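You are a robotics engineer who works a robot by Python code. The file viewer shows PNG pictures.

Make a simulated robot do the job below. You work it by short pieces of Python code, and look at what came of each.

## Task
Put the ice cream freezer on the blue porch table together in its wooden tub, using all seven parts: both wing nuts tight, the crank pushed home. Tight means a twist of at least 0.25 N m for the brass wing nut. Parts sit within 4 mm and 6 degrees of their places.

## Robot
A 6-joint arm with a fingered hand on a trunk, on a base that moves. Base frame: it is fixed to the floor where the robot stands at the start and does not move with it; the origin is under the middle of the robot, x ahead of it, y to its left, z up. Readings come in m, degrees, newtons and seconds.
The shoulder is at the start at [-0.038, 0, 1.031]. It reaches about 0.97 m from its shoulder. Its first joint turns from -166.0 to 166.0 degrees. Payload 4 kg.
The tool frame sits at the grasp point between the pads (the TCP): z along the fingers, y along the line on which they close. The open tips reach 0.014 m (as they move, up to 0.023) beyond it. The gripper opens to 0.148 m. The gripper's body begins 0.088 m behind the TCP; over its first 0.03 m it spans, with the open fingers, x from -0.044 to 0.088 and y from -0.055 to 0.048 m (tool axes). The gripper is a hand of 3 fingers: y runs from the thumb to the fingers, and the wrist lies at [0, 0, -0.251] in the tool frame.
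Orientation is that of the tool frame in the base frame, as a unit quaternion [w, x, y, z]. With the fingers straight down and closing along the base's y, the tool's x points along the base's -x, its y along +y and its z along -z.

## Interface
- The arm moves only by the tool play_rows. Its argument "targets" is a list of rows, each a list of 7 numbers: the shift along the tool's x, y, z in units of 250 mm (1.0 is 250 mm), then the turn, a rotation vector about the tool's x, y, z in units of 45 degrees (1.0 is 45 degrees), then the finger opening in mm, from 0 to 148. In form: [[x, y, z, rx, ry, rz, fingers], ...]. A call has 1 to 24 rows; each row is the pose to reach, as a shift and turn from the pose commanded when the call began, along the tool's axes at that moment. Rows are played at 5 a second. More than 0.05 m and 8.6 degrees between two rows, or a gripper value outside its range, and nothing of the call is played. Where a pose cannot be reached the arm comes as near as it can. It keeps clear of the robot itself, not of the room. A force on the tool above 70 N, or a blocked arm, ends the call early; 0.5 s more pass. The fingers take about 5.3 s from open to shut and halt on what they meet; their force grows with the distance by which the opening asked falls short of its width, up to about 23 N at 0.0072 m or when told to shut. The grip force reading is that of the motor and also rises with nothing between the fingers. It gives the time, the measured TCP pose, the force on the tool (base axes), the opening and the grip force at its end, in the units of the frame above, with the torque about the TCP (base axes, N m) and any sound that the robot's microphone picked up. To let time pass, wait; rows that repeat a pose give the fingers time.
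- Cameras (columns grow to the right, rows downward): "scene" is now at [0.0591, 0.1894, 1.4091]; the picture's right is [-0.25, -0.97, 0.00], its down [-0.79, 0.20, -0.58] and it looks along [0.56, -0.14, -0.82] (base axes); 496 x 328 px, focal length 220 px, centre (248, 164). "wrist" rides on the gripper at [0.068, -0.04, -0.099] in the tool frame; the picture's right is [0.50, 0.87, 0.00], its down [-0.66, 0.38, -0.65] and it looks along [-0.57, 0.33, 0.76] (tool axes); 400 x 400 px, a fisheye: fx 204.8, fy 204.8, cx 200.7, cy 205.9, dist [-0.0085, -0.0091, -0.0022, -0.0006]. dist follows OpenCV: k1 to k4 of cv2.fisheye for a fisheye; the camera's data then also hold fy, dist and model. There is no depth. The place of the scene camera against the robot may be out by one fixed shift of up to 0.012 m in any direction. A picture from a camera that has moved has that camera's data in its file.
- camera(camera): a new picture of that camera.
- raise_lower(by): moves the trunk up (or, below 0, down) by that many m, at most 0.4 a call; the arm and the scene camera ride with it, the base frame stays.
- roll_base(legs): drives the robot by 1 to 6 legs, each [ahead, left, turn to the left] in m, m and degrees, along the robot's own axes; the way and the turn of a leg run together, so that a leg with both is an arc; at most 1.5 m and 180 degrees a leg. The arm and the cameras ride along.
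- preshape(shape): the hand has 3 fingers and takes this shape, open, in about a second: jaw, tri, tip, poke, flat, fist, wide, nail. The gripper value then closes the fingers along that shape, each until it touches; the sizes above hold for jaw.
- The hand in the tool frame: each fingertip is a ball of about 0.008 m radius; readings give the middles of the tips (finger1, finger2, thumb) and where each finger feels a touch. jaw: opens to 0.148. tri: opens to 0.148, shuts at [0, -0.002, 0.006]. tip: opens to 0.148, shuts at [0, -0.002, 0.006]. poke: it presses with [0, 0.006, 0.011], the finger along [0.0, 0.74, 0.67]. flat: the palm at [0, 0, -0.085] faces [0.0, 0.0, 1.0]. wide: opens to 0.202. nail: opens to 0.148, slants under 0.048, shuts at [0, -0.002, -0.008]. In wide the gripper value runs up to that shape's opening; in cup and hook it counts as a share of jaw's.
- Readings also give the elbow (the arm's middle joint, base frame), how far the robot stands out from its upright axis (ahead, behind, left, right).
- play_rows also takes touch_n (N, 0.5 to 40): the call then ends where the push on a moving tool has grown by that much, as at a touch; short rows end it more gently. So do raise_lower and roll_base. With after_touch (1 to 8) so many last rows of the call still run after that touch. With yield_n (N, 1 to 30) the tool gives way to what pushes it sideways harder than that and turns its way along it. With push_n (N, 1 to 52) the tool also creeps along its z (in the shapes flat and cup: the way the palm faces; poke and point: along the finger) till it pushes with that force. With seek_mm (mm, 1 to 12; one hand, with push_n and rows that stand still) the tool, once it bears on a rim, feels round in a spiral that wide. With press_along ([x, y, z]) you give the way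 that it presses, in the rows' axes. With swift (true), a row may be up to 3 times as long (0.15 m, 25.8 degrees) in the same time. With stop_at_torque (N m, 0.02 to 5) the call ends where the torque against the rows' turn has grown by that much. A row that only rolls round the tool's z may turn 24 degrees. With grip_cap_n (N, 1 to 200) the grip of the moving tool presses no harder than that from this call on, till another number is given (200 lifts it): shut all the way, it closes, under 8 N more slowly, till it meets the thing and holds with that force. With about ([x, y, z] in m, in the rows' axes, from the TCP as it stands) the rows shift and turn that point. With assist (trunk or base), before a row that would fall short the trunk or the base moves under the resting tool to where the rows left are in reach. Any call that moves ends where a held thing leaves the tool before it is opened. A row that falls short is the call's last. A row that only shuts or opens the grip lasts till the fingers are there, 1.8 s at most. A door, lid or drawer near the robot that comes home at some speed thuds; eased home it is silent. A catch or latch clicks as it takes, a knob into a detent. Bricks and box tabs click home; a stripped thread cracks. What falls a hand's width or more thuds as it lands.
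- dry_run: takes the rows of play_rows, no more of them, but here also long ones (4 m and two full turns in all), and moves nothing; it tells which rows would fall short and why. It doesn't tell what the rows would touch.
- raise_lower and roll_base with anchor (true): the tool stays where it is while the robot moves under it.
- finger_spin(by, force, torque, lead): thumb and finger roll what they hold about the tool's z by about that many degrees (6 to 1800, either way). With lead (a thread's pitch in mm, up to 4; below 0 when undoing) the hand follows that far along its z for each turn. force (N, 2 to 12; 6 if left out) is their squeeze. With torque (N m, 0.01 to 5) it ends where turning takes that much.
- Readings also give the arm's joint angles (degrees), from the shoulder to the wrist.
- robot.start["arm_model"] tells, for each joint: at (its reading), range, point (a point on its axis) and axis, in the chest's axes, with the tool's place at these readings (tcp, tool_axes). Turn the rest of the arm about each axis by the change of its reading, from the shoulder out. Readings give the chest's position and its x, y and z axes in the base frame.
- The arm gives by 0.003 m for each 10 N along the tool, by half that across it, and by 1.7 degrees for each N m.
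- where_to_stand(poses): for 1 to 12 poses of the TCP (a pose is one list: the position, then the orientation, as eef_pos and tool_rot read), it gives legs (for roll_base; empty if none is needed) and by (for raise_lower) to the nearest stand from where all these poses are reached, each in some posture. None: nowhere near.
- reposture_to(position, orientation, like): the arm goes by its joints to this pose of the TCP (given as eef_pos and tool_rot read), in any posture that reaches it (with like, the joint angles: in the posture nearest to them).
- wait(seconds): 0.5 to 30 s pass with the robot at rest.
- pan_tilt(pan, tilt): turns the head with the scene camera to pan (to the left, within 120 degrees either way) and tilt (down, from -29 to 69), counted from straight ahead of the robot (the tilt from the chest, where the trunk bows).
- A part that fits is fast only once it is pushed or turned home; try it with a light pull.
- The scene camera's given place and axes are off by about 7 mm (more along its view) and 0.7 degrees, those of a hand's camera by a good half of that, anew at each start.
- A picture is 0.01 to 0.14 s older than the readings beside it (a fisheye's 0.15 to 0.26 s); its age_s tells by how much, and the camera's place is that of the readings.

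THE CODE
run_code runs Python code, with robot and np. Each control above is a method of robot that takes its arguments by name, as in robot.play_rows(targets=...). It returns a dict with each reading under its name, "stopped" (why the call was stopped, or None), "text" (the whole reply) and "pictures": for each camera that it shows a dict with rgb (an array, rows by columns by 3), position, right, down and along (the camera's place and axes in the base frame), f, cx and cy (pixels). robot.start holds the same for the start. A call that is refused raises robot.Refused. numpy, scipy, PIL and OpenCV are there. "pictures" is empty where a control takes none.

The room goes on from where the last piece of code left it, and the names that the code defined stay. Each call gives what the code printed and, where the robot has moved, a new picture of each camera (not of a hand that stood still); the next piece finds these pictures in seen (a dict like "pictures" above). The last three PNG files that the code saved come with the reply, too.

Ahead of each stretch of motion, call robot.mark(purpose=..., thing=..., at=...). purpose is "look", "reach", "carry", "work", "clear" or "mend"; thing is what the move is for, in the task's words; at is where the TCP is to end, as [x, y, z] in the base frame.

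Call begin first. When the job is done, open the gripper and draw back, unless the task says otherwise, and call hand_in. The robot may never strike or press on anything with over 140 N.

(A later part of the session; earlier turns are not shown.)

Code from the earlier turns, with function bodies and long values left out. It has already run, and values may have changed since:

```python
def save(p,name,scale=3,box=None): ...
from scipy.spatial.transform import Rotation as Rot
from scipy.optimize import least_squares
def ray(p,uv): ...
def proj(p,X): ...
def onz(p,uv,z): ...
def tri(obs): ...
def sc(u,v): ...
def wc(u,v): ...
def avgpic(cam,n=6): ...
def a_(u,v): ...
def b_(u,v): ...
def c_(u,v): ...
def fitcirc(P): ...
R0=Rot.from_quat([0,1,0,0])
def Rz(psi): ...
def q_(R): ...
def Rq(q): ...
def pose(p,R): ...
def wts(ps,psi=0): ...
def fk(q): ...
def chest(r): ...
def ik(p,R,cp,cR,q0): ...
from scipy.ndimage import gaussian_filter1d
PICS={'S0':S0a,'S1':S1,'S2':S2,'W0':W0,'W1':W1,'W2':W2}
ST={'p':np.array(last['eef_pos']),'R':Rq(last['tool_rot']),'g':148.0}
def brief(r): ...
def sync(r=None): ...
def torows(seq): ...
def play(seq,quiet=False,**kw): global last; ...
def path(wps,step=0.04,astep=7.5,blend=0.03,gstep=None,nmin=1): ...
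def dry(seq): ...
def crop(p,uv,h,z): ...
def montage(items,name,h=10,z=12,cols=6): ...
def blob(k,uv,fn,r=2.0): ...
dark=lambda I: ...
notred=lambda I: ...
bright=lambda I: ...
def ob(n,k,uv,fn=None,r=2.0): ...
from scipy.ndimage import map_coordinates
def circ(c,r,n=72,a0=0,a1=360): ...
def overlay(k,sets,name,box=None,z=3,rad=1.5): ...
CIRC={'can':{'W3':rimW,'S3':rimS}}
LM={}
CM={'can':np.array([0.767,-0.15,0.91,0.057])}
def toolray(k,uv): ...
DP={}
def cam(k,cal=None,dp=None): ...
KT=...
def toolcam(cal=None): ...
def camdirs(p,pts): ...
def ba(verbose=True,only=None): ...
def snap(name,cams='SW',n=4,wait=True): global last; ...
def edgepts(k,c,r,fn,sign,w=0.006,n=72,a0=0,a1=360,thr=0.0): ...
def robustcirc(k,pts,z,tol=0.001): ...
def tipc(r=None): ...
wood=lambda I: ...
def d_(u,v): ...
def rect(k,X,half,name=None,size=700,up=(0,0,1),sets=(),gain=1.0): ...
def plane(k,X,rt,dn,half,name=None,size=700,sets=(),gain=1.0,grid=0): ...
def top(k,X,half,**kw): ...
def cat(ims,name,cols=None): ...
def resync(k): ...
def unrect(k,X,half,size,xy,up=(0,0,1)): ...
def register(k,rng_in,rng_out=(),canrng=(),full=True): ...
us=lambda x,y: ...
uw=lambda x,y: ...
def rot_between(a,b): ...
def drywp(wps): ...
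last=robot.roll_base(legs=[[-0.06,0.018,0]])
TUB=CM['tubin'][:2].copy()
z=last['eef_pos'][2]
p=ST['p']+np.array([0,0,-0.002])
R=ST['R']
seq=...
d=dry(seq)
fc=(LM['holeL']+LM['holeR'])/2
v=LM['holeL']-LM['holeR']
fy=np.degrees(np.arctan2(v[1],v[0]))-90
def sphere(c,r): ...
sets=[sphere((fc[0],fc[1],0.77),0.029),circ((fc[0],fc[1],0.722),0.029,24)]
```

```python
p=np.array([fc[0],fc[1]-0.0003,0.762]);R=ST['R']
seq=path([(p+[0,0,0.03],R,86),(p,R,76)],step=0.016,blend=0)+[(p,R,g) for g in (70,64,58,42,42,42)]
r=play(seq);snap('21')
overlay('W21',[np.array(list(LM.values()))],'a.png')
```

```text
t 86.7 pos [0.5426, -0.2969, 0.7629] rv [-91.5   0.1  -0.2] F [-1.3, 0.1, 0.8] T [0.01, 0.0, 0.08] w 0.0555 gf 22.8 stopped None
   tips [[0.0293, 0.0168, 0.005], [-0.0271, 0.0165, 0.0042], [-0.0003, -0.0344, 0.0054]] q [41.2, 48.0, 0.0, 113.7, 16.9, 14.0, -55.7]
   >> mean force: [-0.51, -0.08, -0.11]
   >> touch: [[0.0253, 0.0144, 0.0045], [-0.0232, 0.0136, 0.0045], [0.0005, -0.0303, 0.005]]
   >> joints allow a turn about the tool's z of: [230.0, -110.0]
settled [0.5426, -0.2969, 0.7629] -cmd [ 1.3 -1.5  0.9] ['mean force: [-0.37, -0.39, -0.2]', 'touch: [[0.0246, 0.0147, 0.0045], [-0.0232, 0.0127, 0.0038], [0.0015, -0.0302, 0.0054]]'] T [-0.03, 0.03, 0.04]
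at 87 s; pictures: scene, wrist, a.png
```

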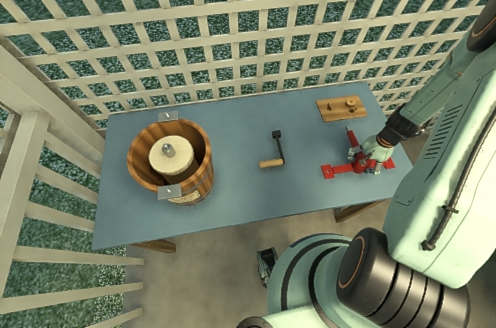

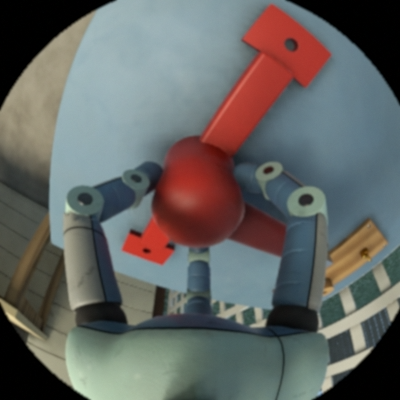

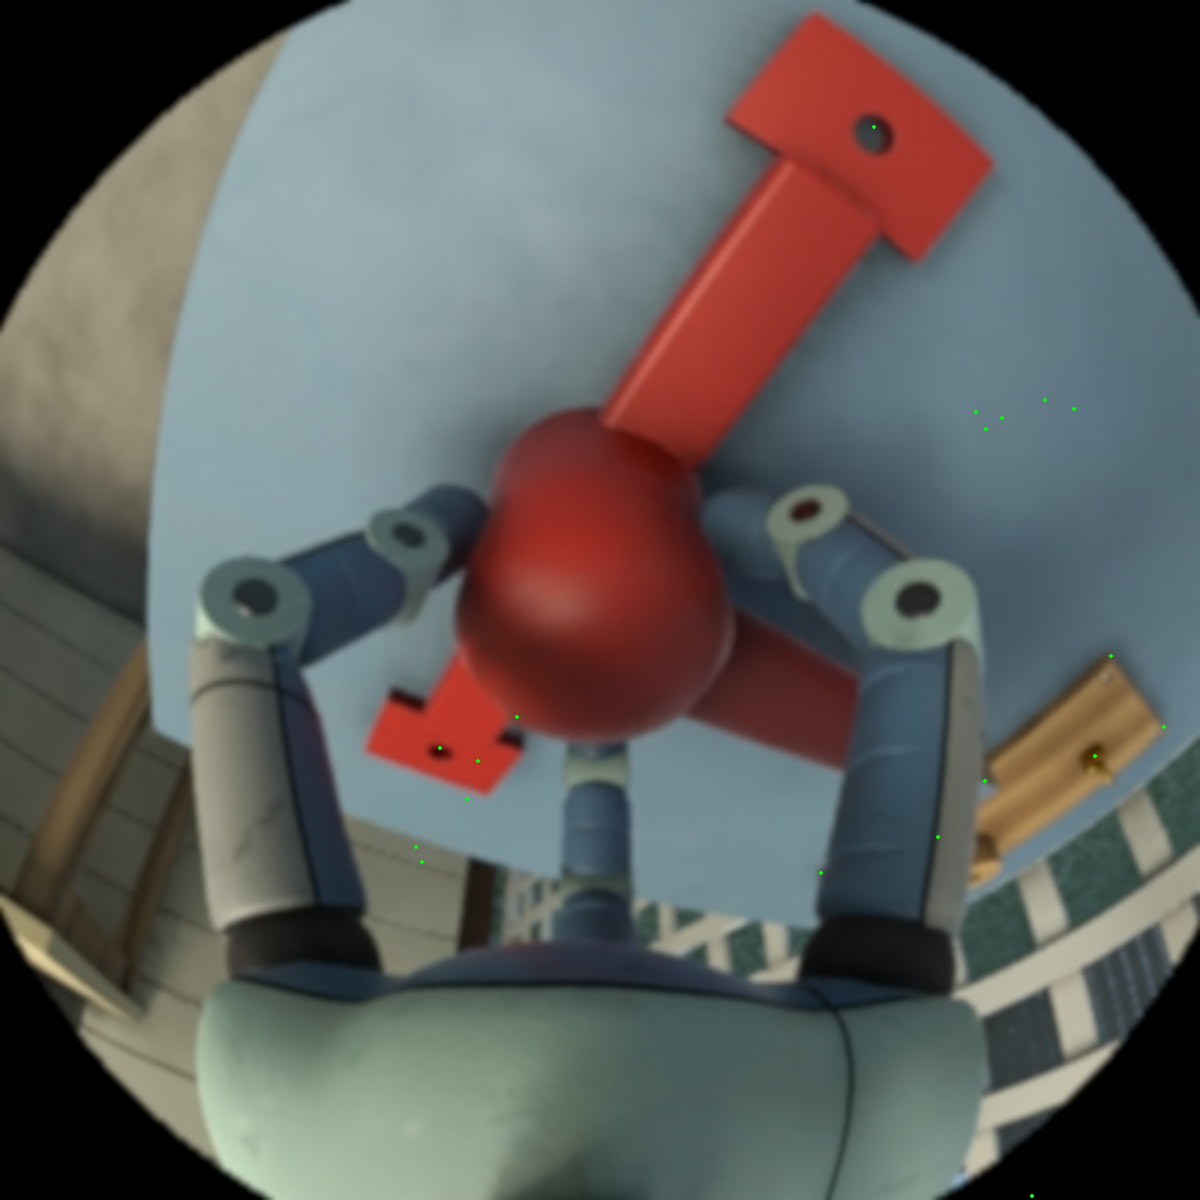

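```python
robot.mark(purpose='carry',thing='gear frame',at=[0.619,0.355,0.993])
v=np.mean([LM[n] for n in ['F1','F2','F3','F4']],0)-np.mean([LM[n] for n in ['N1','N2','N3','N4']],0);ty=np.degrees(np.arctan2(v[1],v[0]));print('tub yaw',ty)
p=ST['p'];psi0=(ST['R']*R0.inv()).as_euler('zyx',degrees=True)[0];psi1=psi0-90+(ty-fy);R=Rz(psi1);off=R.apply(tipc()[0])
t_=np.r_[TUB,0]-off
seq0=[(p+[0,0,dz],ST['R'],42) for dz in (0.005,0.014)]
sv=dict(ST);ST['p']=seq0[-1][0]
seq=seq0+path([(p+[0.002,0,0.07],),((0.60,-0.03,1.055),Rz(psi0-50)),(t_+[0,0,1.055],R),(t_+[0,0,1.033],R)],blend=0.015,step=0.034)
ST.update(sv)
d=dry(seq)
if 'every row' in d['text']:
    r=play(seq);snap('22')
    ux=np.array([np.cos(np.radians(ty)),np.sin(np.radians(ty)),0]);uy=np.cross([0,0,1],ux)
    SF=np.r_[TUB,0]+0.1225*ux;SN=np.r_[TUB,0]-0.1225*ux;z=last['eef_pos'][2]-0.035
    sets=[np.vstack([circ(S+[0,0,z],0.005,12) for S in (SF,SN)]),np.vstack([circ(S+[0,0,0.972],0.004,12) for S in (SF,SN)]),circ(CM['tubin'][:3],0.1047)]
    overlay('W22',sets,'a.png');overlay('S22',sets,'b.png',(110,80,250,215),8)
```

```text
tub yaw -2.0275276220835754
dry: every row is in reach
fingertips at the last pose, as now bent (base frame): [[0.644, 0.335, 1.029], [0.588, 0.338, 1.03], [0.617, 0.388, 1.029]]
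t 94.0 pos [0.6156, 0.3527, 1.035] rv [178.4  -0.1  -0.1] F [-0.6, 0.1, -10.8] T [0.15, 0.04, 0.01] w 0.0546 gf 23.4 stopped None
   tips [[0.0293, 0.0168, 0.005], [-0.028, 0.0167, 0.0054], [-0.0003, -0.0344, 0.0054]] q [-42.7, 26.3, 0.0, 92.5, -5.3, 56.6, 137.5]
   >> touch: [[0.0246, 0.0143, 0.0047], [-0.023, 0.0126, 0.0053], [0.0011, -0.0296, 0.0051]]
   >> joints allow a turn about the tool's z of: [30.0, -310.0]
settled [0.6157, 0.3526, 1.0351] -cmd [-2.5 -1.3  2.1] ['mean force: [-0.1, -0.23, -12.1]', 'touch: [[0.0247, 0.0143, 0.0042], [-0.023, 0.0127, 0.0053], [0.001, -0.0313, 0.006]]'] T [0.15, 0.02, -0.02]
at 95 s; pictures: scene, wrist, a.png, b.png
```

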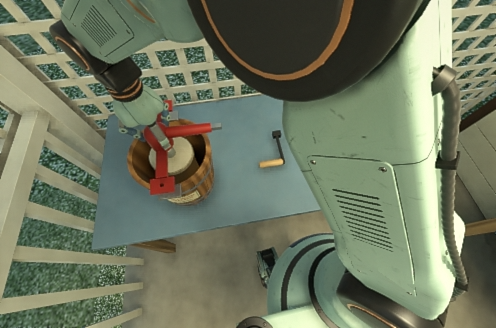

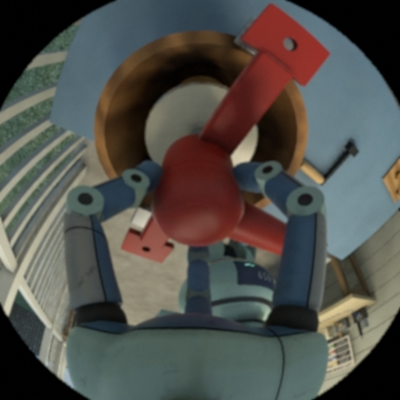

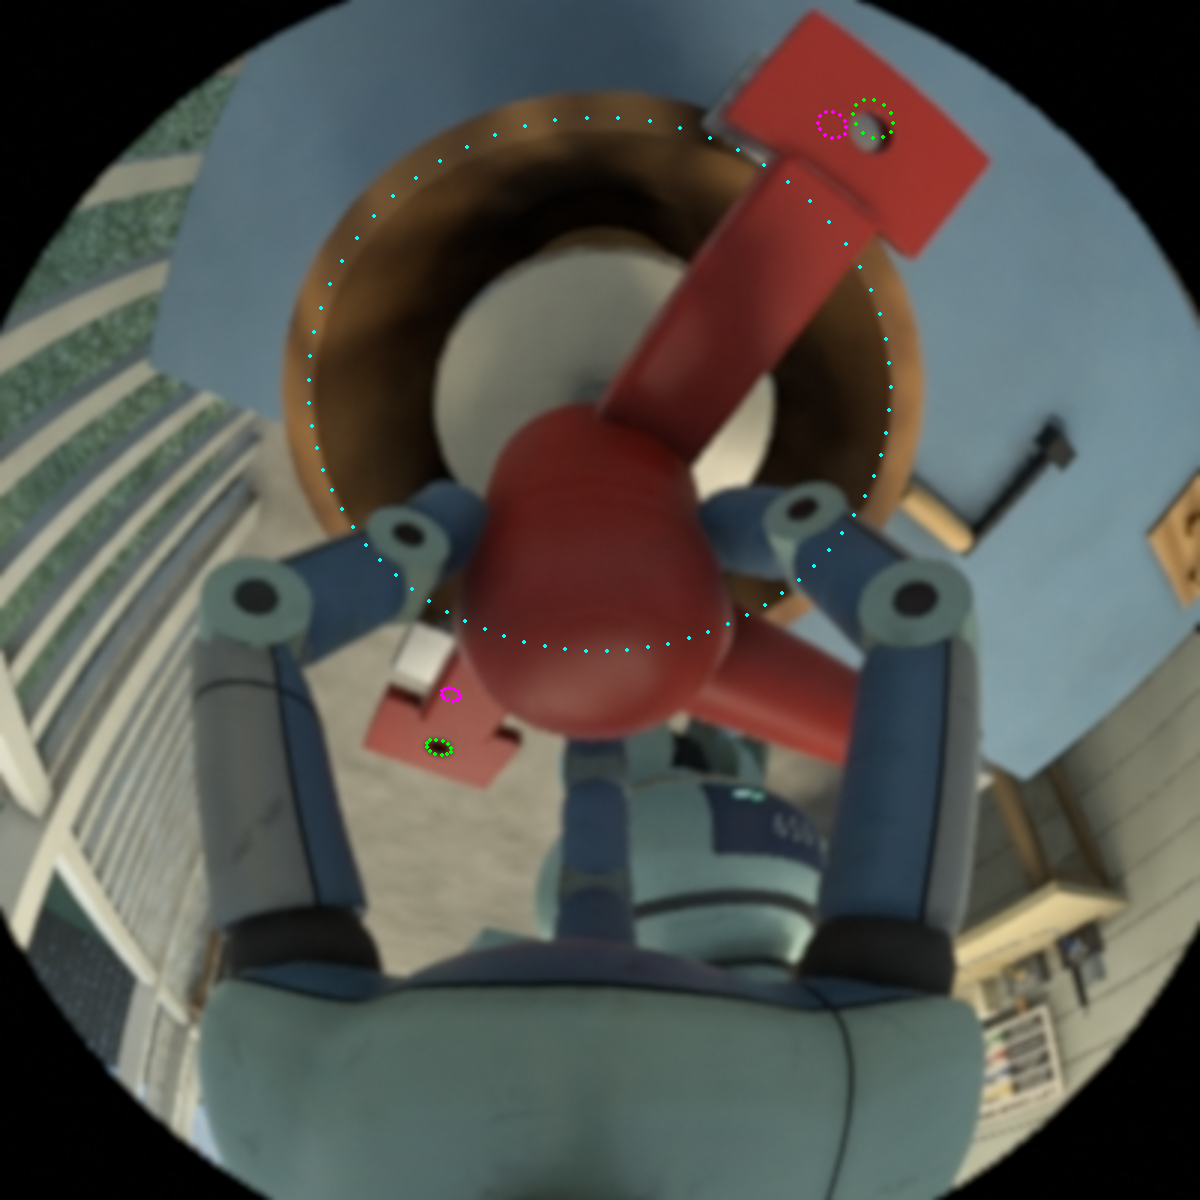

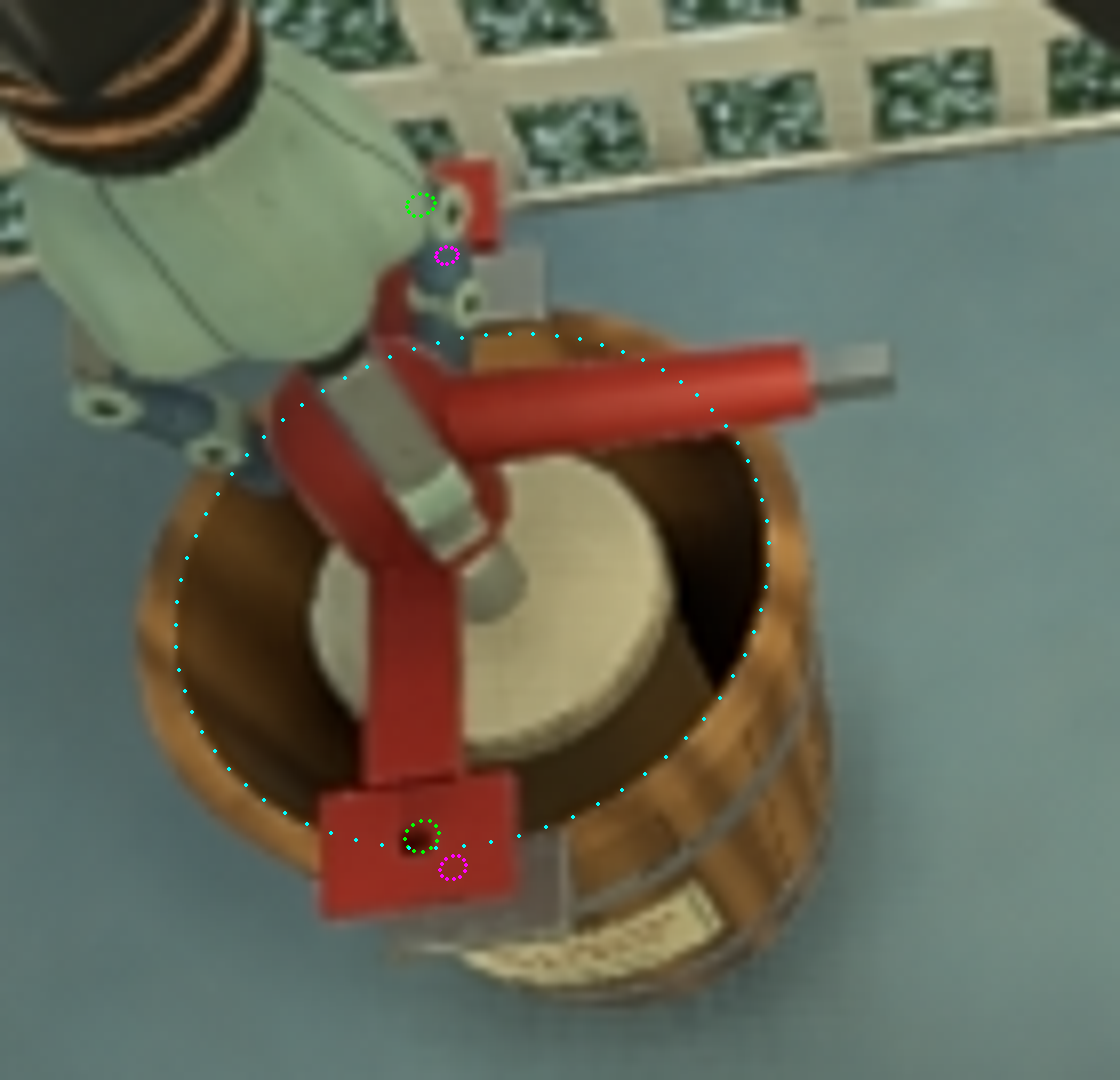

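```python
k='W22';c=CM['tubin']+np.array([-0.004,-0.003,0,0])
pts=sum([edgepts(k,c[:3],0.105,bright,1,w=0.005,n=int((b-a)/4),a0=a,a1=b,thr=2) for a,b in [(25,135),(290,335)]],[])
f_,pp=robustcirc(k,pts,c[2]);print(k,'in',f_,len(pp));CIRC['tubin'][k]=pp
pts=sum([edgepts(k,c[:3],0.118,wood,-1,w=0.005,n=int((b-a)/4),a0=a,a1=b,thr=3) for a,b in [(25,110),(290,335)]],[])
f_,pp=robustcirc(k,pts,c[2]);print(k,'out',f_,len(pp));CIRC['tub'][k]=pp
ob('hub','W22',wc(1054,447));ob('bFL','W22',wc(1146,539))
ob('bFL','W21',wc(1109,657));ob('bBL','W21',wc(1165,729));ob('nutA','W21',wc(1095,760))
KT[:]=[(a,b,2.0) for a,b,_ in KT]
ba(only=['tubin','hub','bFL','can'])
for k in DP:
    if k[0]=='W': print(k,(DP[k][:3]*1000).round(1),np.degrees(DP[k][3:]).round(2))
```

```text
W22 in (array([0.6161, 0.3515]), np.float64(0.10459674514976604), np.float64(0.00021108685240677852)) 38
W22 out (array([0.616 , 0.3513]), np.float64(0.11780305972709605), np.float64(0.0002985588708343424)) 32
S [-2.   5.7 11.2] [-0.26  0.02  0.01] sd [1.6 1.3 0.9] [0.11 0.11 0.08]
W [  1.4  -1.2 -10.7] [ 0.35 -0.19 -0.12] sd [0.5 0.8 0.9] [0.09 0.09 0.08]
hub [ 0.7428 -0.0224  0.7316] [1.  1.1 1.9] S0(-0.2,-0.5) S1(-0.4,-0.6) S2(-0.1,-0.7) W0(-0.3,0.2) W1(-0.2,0.1) W2(-0.2,1.1) W3(-0.6,-0.2) W4(0.3,-0.2) W7(0.2,-0.7) W9(0.6,-0.6) W10(-0.4,0.1) W22(-0.2,-0.3)
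bFL [ 0.7657 -0.2409  0.7275] [1.2 0.9 1.6] S0(-0.1,0.2) S1(0.4,0.5) S2(-0.1,0.2) W0(-0.2,0.0) W1(0.4,-0.5) W2(0.6,-0.0) W10(-0.1,-0.1) W20(0.2,0.3) W22(0.1,-0.5) W21(0.1,0.2)
tubin [0.6182 0.3532 0.9467 0.1043] [0.5 0.4 1.2 0.3] S0(m0.0,s0.1) S1(m-0.0,s0.2) S2(m-0.0,s0.1) W7(m-0.1,s0.1) W8(m0.0,s0.4) W9(m0.0,s0.2) W12(m-0.0,s0.2) W13(m0.0,s0.2) W15(m-0.0,s0.2) W18(m0.0,s0.1) S16(m-0.0,s0.1) W22(m-0.0,s0.2)
can [0.6184 0.3532 0.9308 0.053 ] [1.2 1.  3.3 0.8] W9(m0.0,s0.1) S9(m-0.0,s0.1)
['S0(-0.1,0.2)', 'S0(-0.1,0.5)', 'S2(-0.2,-0.3)', 'S2(0.3,-0.7)', 'S3(-0.3,0.3)', 'S3(-0.3,-0.7)', 'T(0.0,2.1)', 'T(1.2,-2.1)', 'T(1.7,2.3)']
W0 [0.2 0.2 0.2] [-0.02  0.   -0.01]
W1 [1.3 0.5 0.9] [-0.1   0.   -0.04]
W2 [ 0.1 -0.1  0.4] [-0.01 -0.01 -0.01]
W3 [-0.2  0.9 -0.7] [ 0.03 -0.01 -0.01]
W4 [-1.5 -0.5 -0.7] [ 0.02 -0.    0.02]
W7 [-0.   0.4 -0.1] [-0.    0.01  0.01]
W8 [0.  0.6 0.2] [-0.01  0.02  0.01]
W9 [ 0.5 -0.4 -0.5] [-0.   -0.01  0.01]
W10 [0.3 0.4 0. ] [-0.   -0.   -0.01]
W12 [-0.1 -0.1  0.1] [ 0. -0. -0.]
W13 [-0.2 -0.9 -0. ] [ 0.01 -0.01 -0.  ]
W15 [-0.4 -0.1  0.5] [0.   0.01 0.  ]
W16 [0.2 0.  0.1] [-0.  0.  0.]
W18 [-0.8 -0.2 -0.4] [0.02 0.01 0.  ]
W20 [-0.2  0.  -0.2] [ 0.01 -0.01  0.01]
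W21 [-0.1 -0.2 -0.2] [ 0.   -0.01 -0.  ]
W22 [ 0.8  0.6 -0. ] [ 0.02 -0.   -0.02]
at 95 s; pictures: none, as the robot has not moved
```

```python
def edgefind(k,X,N,w=0.003):
    p=cam(k);I=p['rgb'].astype(float);t=np.linspace(-w,w,61);uv=proj(p,X+t[:,None]*N)
    v=np.array([map_coordinates(I[...,c],[uv[:,1]-.5,uv[:,0]-.5],order=1,mode='nearest') for c in range(3)]).T
    px=np.linalg.norm(uv[1]-uv[0])
    g=np.linalg.norm(np.gradient(gaussian_filter1d(v,0.5/px,axis=0,mode='nearest'),axis=0),axis=1)/px;i=np.argmax(g)
    m=np.clip(g-0.6*g[i],0,None)*(np.abs(np.arange(61)-i)*px<1.6);ti=(m*t).sum()/max(m.sum(),1e-9)
    return ti,g[i],px/(t[1]-t[0])
def segs2pts(segs,n=6):
    out=[]
    for a,b,N in segs:
        for t in np.linspace(0.1,0.9,n): out.append((np.array(a)*(1-t)+np.array(b)*t,np.array(N,float)))
    return out
def report(k,segs,pos,R,w=0.003):
    o=[]
    for name,sg in segs.items():
        e=[edgefind(k,pos+R.apply(X),R.apply(N),w) for X,N in segs2pts([sg])]
        o.append(f'{name}: {np.median([a[0] for a in e])*1000:.1f}±{np.std([a[0] for a in e])*1000:.1f}')
    print(k,' | '.join(o))
def plate(sx,x0,x1,hw,pre):
    return {pre+'end':((sx*x1,-hw,0),(sx*x1,hw,0),(sx,0,0)),pre+'+y':((sx*x0,hw,0),(sx*x1,hw,0),(0,1,0)),pre+'-y':((sx*x0,-hw,0),(sx*x1,-hw,0),(0,-1,0))}
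FR={**plate(1,0.1035,0.1415,0.028,'F'),**plate(-1,0.1035,0.1415,0.028,'N')}
LG={**plate(1,0.107,0.141,0.03,'F'),**plate(-1,0.107,0.141,0.03,'N')}
Z=lambda a:Rot.from_euler('z',a,degrees=True)
TUB=CM['tubin'][:2].copy();zl=CM['tubin'][2]+0.006
for k in ['W9','W12','W15','W13','W19','S2','S20']: report(k,LG,np.r_[TUB,zl],Z(-2.0),0.003 if k[0]=='W' else 0.005)
fc=(LM['holeL']+LM['holeR'])/2;v=LM['holeL']-LM['holeR'];fy=np.degrees(np.arctan2(v[1],v[0]))-90;print(fc,fy,np.linalg.norm(v),zl,LM['N1'])
for k in ['W20','W21','S2']: report(k,FR,fc,Z(fy+90),0.003 if k[0]=='W' else 0.005)
```

```text
W9 Fend: -0.0±0.5 | F+y: -0.3±0.4 | F-y: 0.1±0.9 | Nend: -0.8±0.4 | N+y: -0.3±0.6 | N-y: -0.9±0.1
W12 Fend: -0.2±1.2 | F+y: 0.0±1.1 | F-y: -0.1±0.3 | Nend: -0.5±0.2 | N+y: -0.4±0.9 | N-y: -0.0±0.1
W15 Fend: 0.4±0.4 | F+y: -0.7±0.3 | F-y: -1.1±1.2 | Nend: -0.6±0.7 | N+y: -1.2±1.3 | N-y: -0.3±0.0
W13 Fend: 0.7±1.6 | F+y: 0.5±1.1 | F-y: -0.4±1.4 | Nend: -0.8±0.5 | N+y: -1.2±0.4 | N-y: -0.4±0.1
W19 Fend: -0.0±1.1 | F+y: 0.9±0.2 | F-y: -1.6±1.0 | Nend: 0.6±1.1 | N+y: 1.2±0.1 | N-y: -1.8±0.1
S2 Fend: -0.9±0.4 | F+y: -0.6±0.1 | F-y: -0.8±0.2 | Nend: -0.2±0.7 | N+y: -0.3±0.3 | N-y: -0.8±1.3
S20 Fend: -1.1±0.6 | F+y: -0.2±0.1 | F-y: -0.0±0.5 | Nend: 1.6±1.7 | N+y: -0.5±0.2 | N-y: -0.1±0.1
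[ 0.5402 -0.2952  0.7284] -1.9301001546236876 0.24405881871185572 0.9527114158973027 [0.5109 0.3277 0.9525]
W20 Fend: -0.5±0.1 | F+y: -0.1±0.1 | F-y: 0.3±0.0 | Nend: -0.4±0.1 | N+y: -0.5±0.1 | N-y: 0.2±0.1
W21 Fend: -1.3±0.1 | F+y: -0.4±0.1 | F-y: 0.7±0.0 | Nend: 0.2±0.1 | N+y: -0.8±0.1 | N-y: 0.6±0.1
S2 Fend: 1.7±0.4 | F+y: 1.0±0.4 | F-y: -0.6±0.2 | Nend: -0.8±0.2 | N+y: 0.6±0.5 | N-y: -0.4±0.3
at 95 s; pictures: none, as the robot has not moved
```

```python
FR={**plate(1,0.1035,0.141,0.028,'F'),**plate(-1,0.1035,0.141,0.028,'N')}
FR['Fin+']=((0.1033,0.016,0),(0.1033,0.027,0),(-1,0,0));FR['Fin-']=((0.1033,-0.016,0),(0.1033,-0.027,0),(-1,0,0))
FR['Nin+']=((-0.1033,0.018,0),(-0.1033,0.027,0),(1,0,0));FR['Nin-']=((-0.1033,-0.016,0),(-0.1033,-0.027,0),(1,0,0))
def fitpose(views,segs,pos,R,extra=None,iters=3,w0=0.005,n=6):
    pos0,R0_=np.array(pos,float),R
    for it in range(iters):
        D=[]
        for k,names in views.items():
            p=cam(k)
            for nm in names:
                for X,N in segs2pts([segs[nm]],n):
                    Xw=pos+R.apply(X);Nw=R.apply(N);t,g,sc_=edgefind(k,Xw,Nw,w0 if it==0 else (0.0025 if k[0]=='W' else 0.004))
                    if g<3: continue
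                    e=np.array(segs[nm][1])-np.array(segs[nm][0]);Tn=R.apply(e/np.linalg.norm(e))
                    uv=proj(p,Xw+t*Nw);tv=proj(p,Xw+t*Nw+0.001*Tn)-uv;nv=np.array([-tv[1],tv[0]])/np.linalg.norm(tv)
                    D.append((p,X,uv,nv,k+nm))
        def f(x):
            Rr=Rot.from_rotvec(x[3:])*R;pp=pos+x[:3]
            r=[(proj(p,pp+Rr.apply(X))-uv)@nv/0.4 for p,X,uv,nv,_ in D]
            return np.r_[r,extra(pp,Rr)] if extra else np.array(r)
        o=least_squares(f,np.zeros(6),loss='soft_l1',x_scale=0.01);pos=pos+o.x[:3];R=Rot.from_rotvec(o.x[3:])*R
    lab={}
    for d_,e in zip(D,o.fun): lab.setdefault(d_[4],[]).append(e*0.4)
    print('pos',pos,'ypr',R.as_euler('zyx',degrees=True).round(2),'sd',(np.sqrt(np.diag(np.linalg.inv(o.jac.T@o.jac)))*1000).round(1),{k:round(float(np.median(v)),1) for k,v in lab.items()},o.fun[len(D):].round(1))
    return pos,R
resync('W22')
register('S22',[(80,130),(200,250)],[(80,130),(200,250)])
def ex(pp,Rr):
    return np.r_[(proj(cam('W22'),pp+Rr.apply((0.1222,0,0)))-wc(871,132))/0.4,(proj(cam('W22'),pp+Rr.apply((-0.1222,0,0)))-wc(438,746.5))/0.5,(proj(cam('S22'),pp+Rr.apply((-0.1222,0,0)))-(110+416/8,80+841/8))/0.5,Rr.apply((0,1,0))[2]/0.02]
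pos,Rf=fitpose({'W22':['Fend','F+y','F-y','Nend','N+y','N-y'],'S22':['Nend','N+y','N-y','Nin+','Nin-','F-y']},FR,np.r_[TUB,ST['p'][2]-0.036],Z(-2),ex)
pos2,Rf2=fitpose({'W22':['Fend','F+y','F-y','Nend','N+y','N-y']},FR,pos,Rf,lambda pp,Rr:ex(pp,Rr)[[0,1,2,3,6]],w0=0.003)
fitpose({'W21':['Fend','F+y','F-y','Nend','N+y','N-y']},FR,fc,Z(fy+90),w0=0.003)
for P_,R_ in [(pos,Rf),(pos2,Rf2)]: print(P_+R_.apply((0.1222,0,0)),P_+R_.apply((-0.1222,0,0)))
ux=Z(-2).apply((1,0,0));uy=Z(-2).apply((0,1,0));SF=np.r_[TUB,0]+0.1222*ux;SN=np.r_[TUB,0]-0.1222*ux;print(SF,SN)
print('stud top',tri([(cam('W19'),wc(1048,229)),(cam('W9'),wc(930,208)),(cam('W15'),uw(1176,92))]))
```

```text
resync [-1.4 -0.7  2.3]
S22 in (array([0.6174, 0.3538]), np.float64(0.10383133532807304), np.float64(0.0002650759869881569)) 20
S22 out (array([0.6189, 0.3518]), np.float64(0.11902811587527458), np.float64(0.0003808748748495906)) 15
pos [0.618  0.3561 0.9994] ypr [-2.24 -0.57  0.96] sd [0.2 0.1 0.2 8.6 2.2 0.9] {'W22Fend': -0.0, 'W22F+y': 0.1, 'W22F-y': 0.0, 'W22Nend': 0.0, 'W22N+y': -0.4, 'W22N-y': 0.1, 'S22Nend': 0.5, 'S22N+y': -0.0, 'S22N-y': 0.7, 'S22Nin+': -0.5, 'S22Nin-': -0.0, 'S22F-y': -0.2} [-0.6 -0.1  0.   0.4 -0.   0.5  0.9]
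pos [0.6183 0.3562 0.9993] ypr [-2.34 -0.33  0.08] sd [0.3 0.1 0.3 9.3 3.  1.1] {'W22Fend': 0.1, 'W22F+y': 0.0, 'W22F-y': 0.0, 'W22Nend': -0.0, 'W22N+y': -0.2, 'W22N-y': 0.1} [-0.6 -0.6 -0.4  0.4  0.1]
pos [ 0.5408 -0.2966  0.7286] ypr [88.19  0.21  0.32] sd [ 0.1  0.3  0.3  3.1 10.1  1.1] {'W21Fend': -0.0, 'W21F+y': -0.0, 'W21F-y': 0.0, 'W21Nend': 0.0, 'W21N+y': -0.0, 'W21N-y': -0.0} []
[0.7401 0.3513 1.0006] [0.4959 0.3609 0.9983]
[0.7404 0.3512 1.    ] [0.4962 0.3612 0.9986]
[0.7403 0.3489 0.    ] [0.496  0.3575 0.    ]
stud top (array([0.4982, 0.3559, 0.9741]), [array([-0.1, -1.1]), array([0. , 0.3]), array([0.1, 0.4])])
at 95 s; pictures: none, as the robot has not moved
```

```python
dR=Z(-2.0)*Rot.from_euler('zyx',[-2.28,-0.45,0.6],degrees=True).inv()
fp=np.array([0.6182,0.3561,0.9994]);p=np.r_[TUB,fp[2]]+dR.apply(ST['p']-fp);R=dR*ST['R'];print(p-ST['p'])
r=play(path([(p+[0,0,-0.005],R),(p+[0,0,-0.017],R)],step=0.004,blend=0),touch_n=5);snap('23')
register('W23',[(25,135),(290,335)],[(25,110),(290,335)])
ba(only=['tubin'],verbose=False);resync('W23');TUB=CM['tubin'][:2].copy();SF=np.r_[TUB,0]+0.1222*ux;SN=np.r_[TUB,0]-0.1222*ux
pos,Rf=fitpose({'W23':['Fend','F+y','F-y','Nend','N+y','N-y'],'S23':['Nend','N+y','N-y','Nin+','Nin-','F-y']},FR,np.r_[TUB,ST['p'][2]-0.036],Z(-2),w0=0.003)
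cat([top(k,S+[0,0,pos[2]],0.015,size=450,sets=[circ(S+[0,0,pos[2]],0.005,24),circ(S+[0,0,0.974],0.004,24)]) for k,S in [('W23',SF),('W23',SN),('S23',SN)]],'a.png')
```

```text
[ 0.0003 -0.0025  0.    ]
t 96.8 pos [0.6155, 0.3512, 1.0173] rv [178.4   0.2  -0.6] F [0.1, 0.9, -12.3] T [0.15, 0.04, -0.01] w 0.0547 gf 23.6 stopped None
   tips [[0.0282, 0.0155, 0.0045], [-0.028, 0.0167, 0.0054], [-0.0003, -0.0344, 0.0054]] q [-42.5, 27.7, 0.0, 93.5, -5.6, 54.7, 137.6]
   >> touch: [[0.0253, 0.0143, 0.0058], [-0.0224, 0.0132, 0.0051], [0.001, -0.031, 0.0046]]
   >> joints allow a turn about the tool's z of: [30.0, -310.0]
settled [0.6155, 0.3512, 1.0173] -cmd [-1.5  0.4 -1.1] ['mean force: [-0.17, 0.33, -12.01]', 'touch: [[0.0248, 0.0146, 0.0056], [-0.0232, 0.0129, 0.0051], [0.0002, -0.031, 0.0053]]'] T [0.17, -0.01, 0.02]
W23 in (array([0.618 , 0.3534]), np.float64(0.10440963075020054), np.float64(0.000138323217123963)) 31
W23 out (array([0.6175, 0.353 ]), np.float64(0.11780677307258196), np.float64(0.00016665189472747763)) 25
S [-2.1  5.6 11.2] [-0.26  0.03  0.01] sd [1.6 1.3 0.9] [0.11 0.11 0.08]
W [  1.4  -1.2 -10.7] [ 0.36 -0.19 -0.12] sd [0.5 0.8 0.8] [0.09 0.09 0.08]
tubin [0.6181 0.3532 0.9468 0.1043] [0.4 0.3 1.2 0.3] S0(m0.0,s0.1) S1(m-0.0,s0.2) S2(m-0.0,s0.1) W7(m-0.1,s0.1) W8(m0.0,s0.4) W9(m0.1,s0.2) W12(m-0.0,s0.2) W13(m0.0,s0.2) W15(m-0.0,s0.2) W18(m0.0,s0.1) S16(m-0.0,s0.1) W22(m-0.0,s0.2) S22(m-0.1,s0.2) W23(m0.0,s0.2)
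resync [-0.8  0.3 -1.3]
pos [0.6177 0.3534 0.9811] ypr [-2.39 -0.2   0.08] sd [0.2 0.1 0.2 9.1 2.3 0.9] {'W23Fend': 0.0, 'W23F+y': -0.0, 'W23F-y': -0.0, 'W23Nend': 0.0, 'W23N+y': -0.4, 'W23N-y': 0.1, 'S23Nend': 0.5, 'S23N+y': 0.0, 'S23N-y': 0.3, 'S23Nin+': -0.3, 'S23Nin-': 0.2, 'S23F-y': 0.0} []
at 97 s; pictures: scene, wrist, a.png
```

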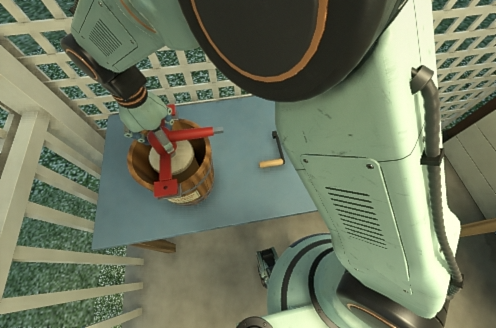

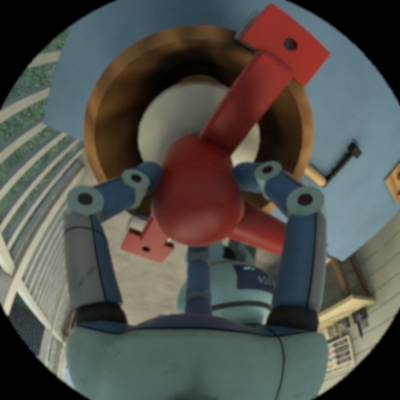

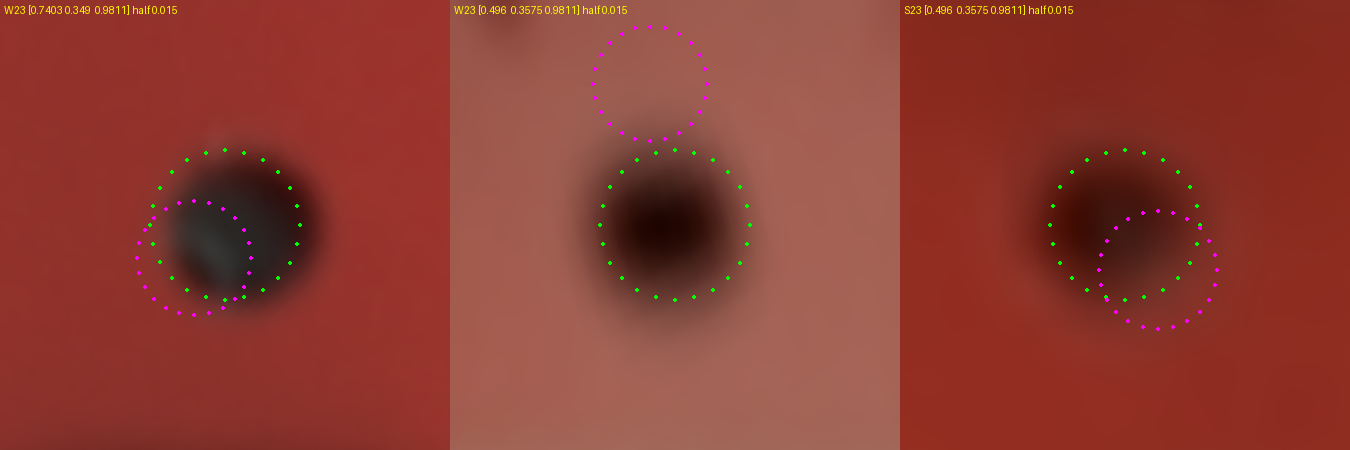

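```python
p=ST['p']+np.array([0.0004,0,0]);R=Z(0.42)*ST['R']
seq=[(p,R,42),(p+[0,0,-0.001],R,42)]+[(p+[0,0,-dz],R,42) for dz in np.arange(0.003,0.031,0.0025)]
r=play(seq,touch_n=8);snap('24');resync('W24')
pos,Rf=fitpose({'W24':['Fend','F+y','F-y','Nend','N+y','N-y'],'S24':['Nend','N+y','N-y','Nin+','Nin-','F-y']},FR,np.r_[TUB,ST['p'][2]-0.036],Z(-2),w0=0.003)
cat([top(k,S+[0,0,pos[2]],0.04,size=450,sets=[circ(S+[0,0,pos[2]],0.005,24),circ(S+[0,0,0.974],0.004,24)]) for k,S in [('W24',SF),('W24',SN),('S24',SN)]],'a.png')
```

```text
t 100.5 pos [0.6163, 0.3501, 0.996] rv [178.7   0.2  -0.8] F [2.4, 0.8, -10.8] T [0.18, -0.03, -0.03] w 0.0545 gf 22.9 stopped stopped in row 13: the force on the tool changed by as much as was asked; the commanded pose now lies on the row's line, as far along as the tool got
   tips [[0.0282, 0.0155, 0.0045], [-0.0279, 0.0155, 0.0042], [0.0, -0.0359, 0.0057]] q [-42.2, 29.4, 0.0, 94.4, -5.8, 52.3, 137.3]
   >> touch: [[0.0245, 0.0135, 0.0053], [-0.0229, 0.012, 0.004], [0.001, -0.0305, 0.0056]]
   >> joints allow a turn about the tool's z of: [30.0, -310.0]
   >> stopped in row 13: the force on the tool changed by as much as was asked; the commanded pose now lies on the row's line, as far along as the tool got
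settled [0.6163, 0.3502, 0.996] -cmd [0.  0.1 0. ] ['mean force: [1.55, 0.52, -10.75]', 'touch: [[0.0247, 0.0122, 0.0049], [-0.0232, 0.0115, 0.0042], [0.0014, -0.0309, 0.0065]]'] T [0.13, -0.01, -0.03]
resync [ 0.1 -0.2  0.3]
pos [0.6177 0.3524 0.96  ] ypr [-1.97  0.21 -0.6 ] sd [0.2 0.1 0.2 9.2 2.4 0.9] {'W24Fend': 0.0, 'W24F+y': 0.1, 'W24F-y': -0.0, 'W24Nend': 0.1, 'W24N+y': -0.0, 'W24N-y': -0.0, 'S24Nend': 0.6, 'S24N+y': 0.1, 'S24N-y': 0.1, 'S24Nin+': -0.4, 'S24Nin-': 0.3, 'S24F-y': -0.2} []
at 101 s; pictures: scene, wrist, a.png
```

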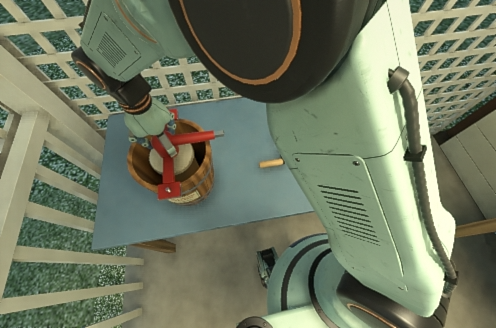

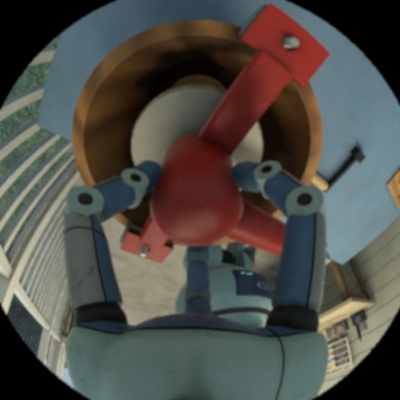

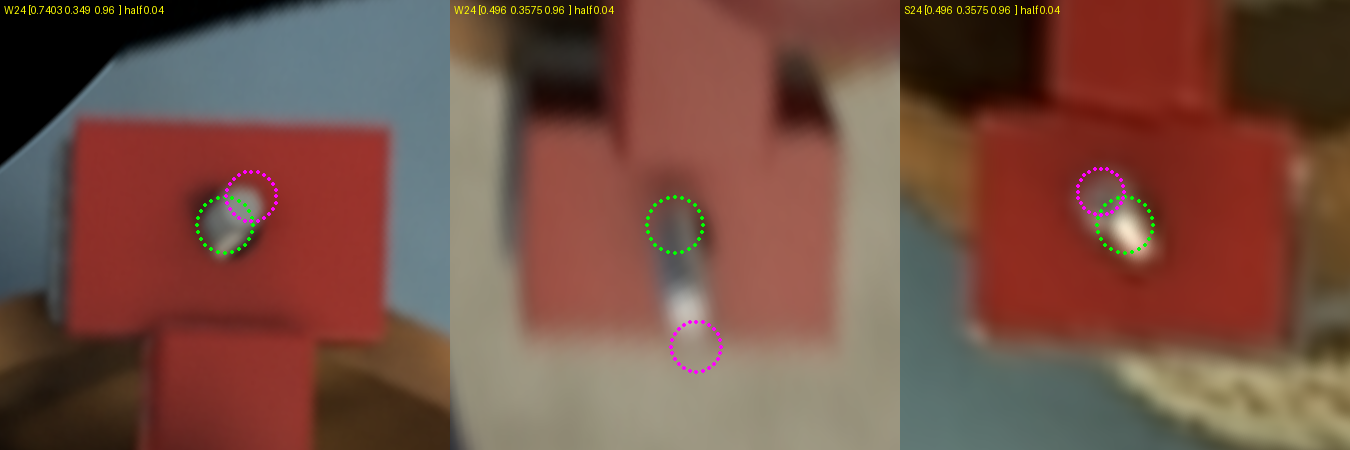

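```python
p=ST['p']+np.array([0.0003,0.0003,-0.0045]);R=ST['R']
r=play([(p+[0,0,0.002],R,42),(p,R,42),(p,R,42),(p,R,42)])
robot.mark(purpose='clear',thing='gear frame',at=[0.617,0.345,1.06])
seq=[(p,R,g) for g in (56,62,68,76)]+[(p+[0,0,dz],R,g) for dz,g in ((0.012,80),(0.032,80),(0.052,80))]+[(p+[0,-0.004,0.066],Z(3)*R,78)]
r=play(seq);snap('25')
register('W25',[(25,135),(295,335)],[(25,110),(295,335)])
ba(only=['tubin'],verbose=False);resync('W25');TUB=CM['tubin'][:2].copy();SF=np.r_[TUB,0]+0.1222*ux;SN=np.r_[TUB,0]-0.1222*ux
pos,Rf=fitpose({'W25':['Fend','F+y','F-y','Nend','N+y','N-y'],'S25':['Nend','N+y','N-y','Nin+','Nin-','F-y']},FR,np.r_[TUB,0.959],Z(-2),w0=0.003)
cat([top(k,S+[0,0,0.972],0.02,size=450,grid=0.005,sets=[circ(S+[0,0,pos[2]],0.005,24),circ(S+[0,0,0.972],0.004,24)]) for k,S in [('W25',SF),('W25',SN),('S25',SN)]],'a.png')
save(PICS['W25'],'b.png',3)
def ruler(X): return [np.array([np.r_[X[:2],z] for z in np.arange(0.726,0.757,0.005)])]
cat([rect(k,LM[n],0.035,size=360,sets=ruler(LM[n])) for n,ks in [('nutA',['S0','W20','W21','W11']),('nutB',['S0','S20','W16','W3'])] for k in ks],'c.png',4)
```

```text
t 102.0 pos [0.6162, 0.3506, 0.9961] rv [178.7   0.2  -0.7] F [2.5, -1.0, -1.2] T [0.18, -0.01, -0.08] w 0.0546 gf 23.3 stopped None
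   tips [[0.0282, 0.0155, 0.0045], [-0.0279, 0.0155, 0.0042], [0.0, -0.0359, 0.0057]] q [-42.3, 29.5, 0.0, 94.4, -5.9, 52.2, 137.4]
   >> mean force: [2.46, -0.53, -1.34]
   >> touch: [[0.0254, 0.0131, 0.005], [-0.0229, 0.012, 0.0043], [0.0011, -0.0314, 0.0059]]
   >> joints allow a turn about the tool's z of: [30.0, -310.0]
t 106.2 pos [0.6175, 0.3466, 1.0559] rv [-178.1    0.1   -0.7] F [0.8, 0.4, 0.3] T [-0.02, 0.01, 0.01] w 0.0777 gf 0.0 stopped None
   tips [[0.0401, 0.0238, 0.0059], [-0.0409, 0.0235, 0.0058], [0.001, -0.047, 0.0054]] q [-42.4, 24.7, 0.0, 91.3, -5.4, 60.0, 133.4]
   >> joints allow a turn about the tool's z of: [40.0, -300.0]
settled [0.6175, 0.3466, 1.0561] -cmd [ 0.8  0.4 -1.7] ['mean force: [0.16, 0.16, 0.07]'] T [0.0, -0.03, 0.03]
W25 in (array([0.6185, 0.3541]), np.float64(0.1037113443203055), np.float64(0.00021032045118255142)) 30
W25 out (array([0.6186, 0.3538]), np.float64(0.11685323057268401), np.float64(0.0002375828445060748)) 25
S [-2.1  5.7 11.2] [-0.26  0.03  0.01] sd [1.6 1.3 0.9] [0.11 0.11 0.08]
W [  1.5  -1.2 -10.7] [ 0.36 -0.19 -0.13] sd [0.5 0.8 0.8] [0.09 0.09 0.08]
tubin [0.6181 0.3533 0.9467 0.1043] [0.3 0.3 1.2 0.2] S0(m0.0,s0.1) S1(m-0.0,s0.2) S2(m-0.0,s0.1) W7(m-0.0,s0.1) W8(m0.0,s0.4) W9(m0.1,s0.2) W12(m-0.0,s0.2) W13(m0.1,s0.2) W15(m0.0,s0.2) W18(m0.0,s0.1) S16(m-0.0,s0.1) W22(m-0.0,s0.2) S22(m-0.1,s0.2) W23(m0.0,s0.2) W25(m-0.1,s0.2)
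resync [ 0.9  0.1 -0.3]
pos [0.6179 0.3529 0.96  ] ypr [-1.79  0.26 -0.75] sd [ 0.2  0.1  0.3 13.1  3.3  1. ] {'W25Fend': 0.0, 'W25F+y': 0.1, 'W25F-y': 0.0, 'W25Nend': -0.0, 'W25N+y': -0.3, 'W25N-y': 0.0, 'S25Nend': 0.7, 'S25N+y': 0.1, 'S25N-y': -0.0, 'S25Nin+': -0.4, 'S25Nin-': 0.2, 'S25F-y': -0.1} []
at 107 s; pictures: scene, wrist, a.png, b.png, c.png
```

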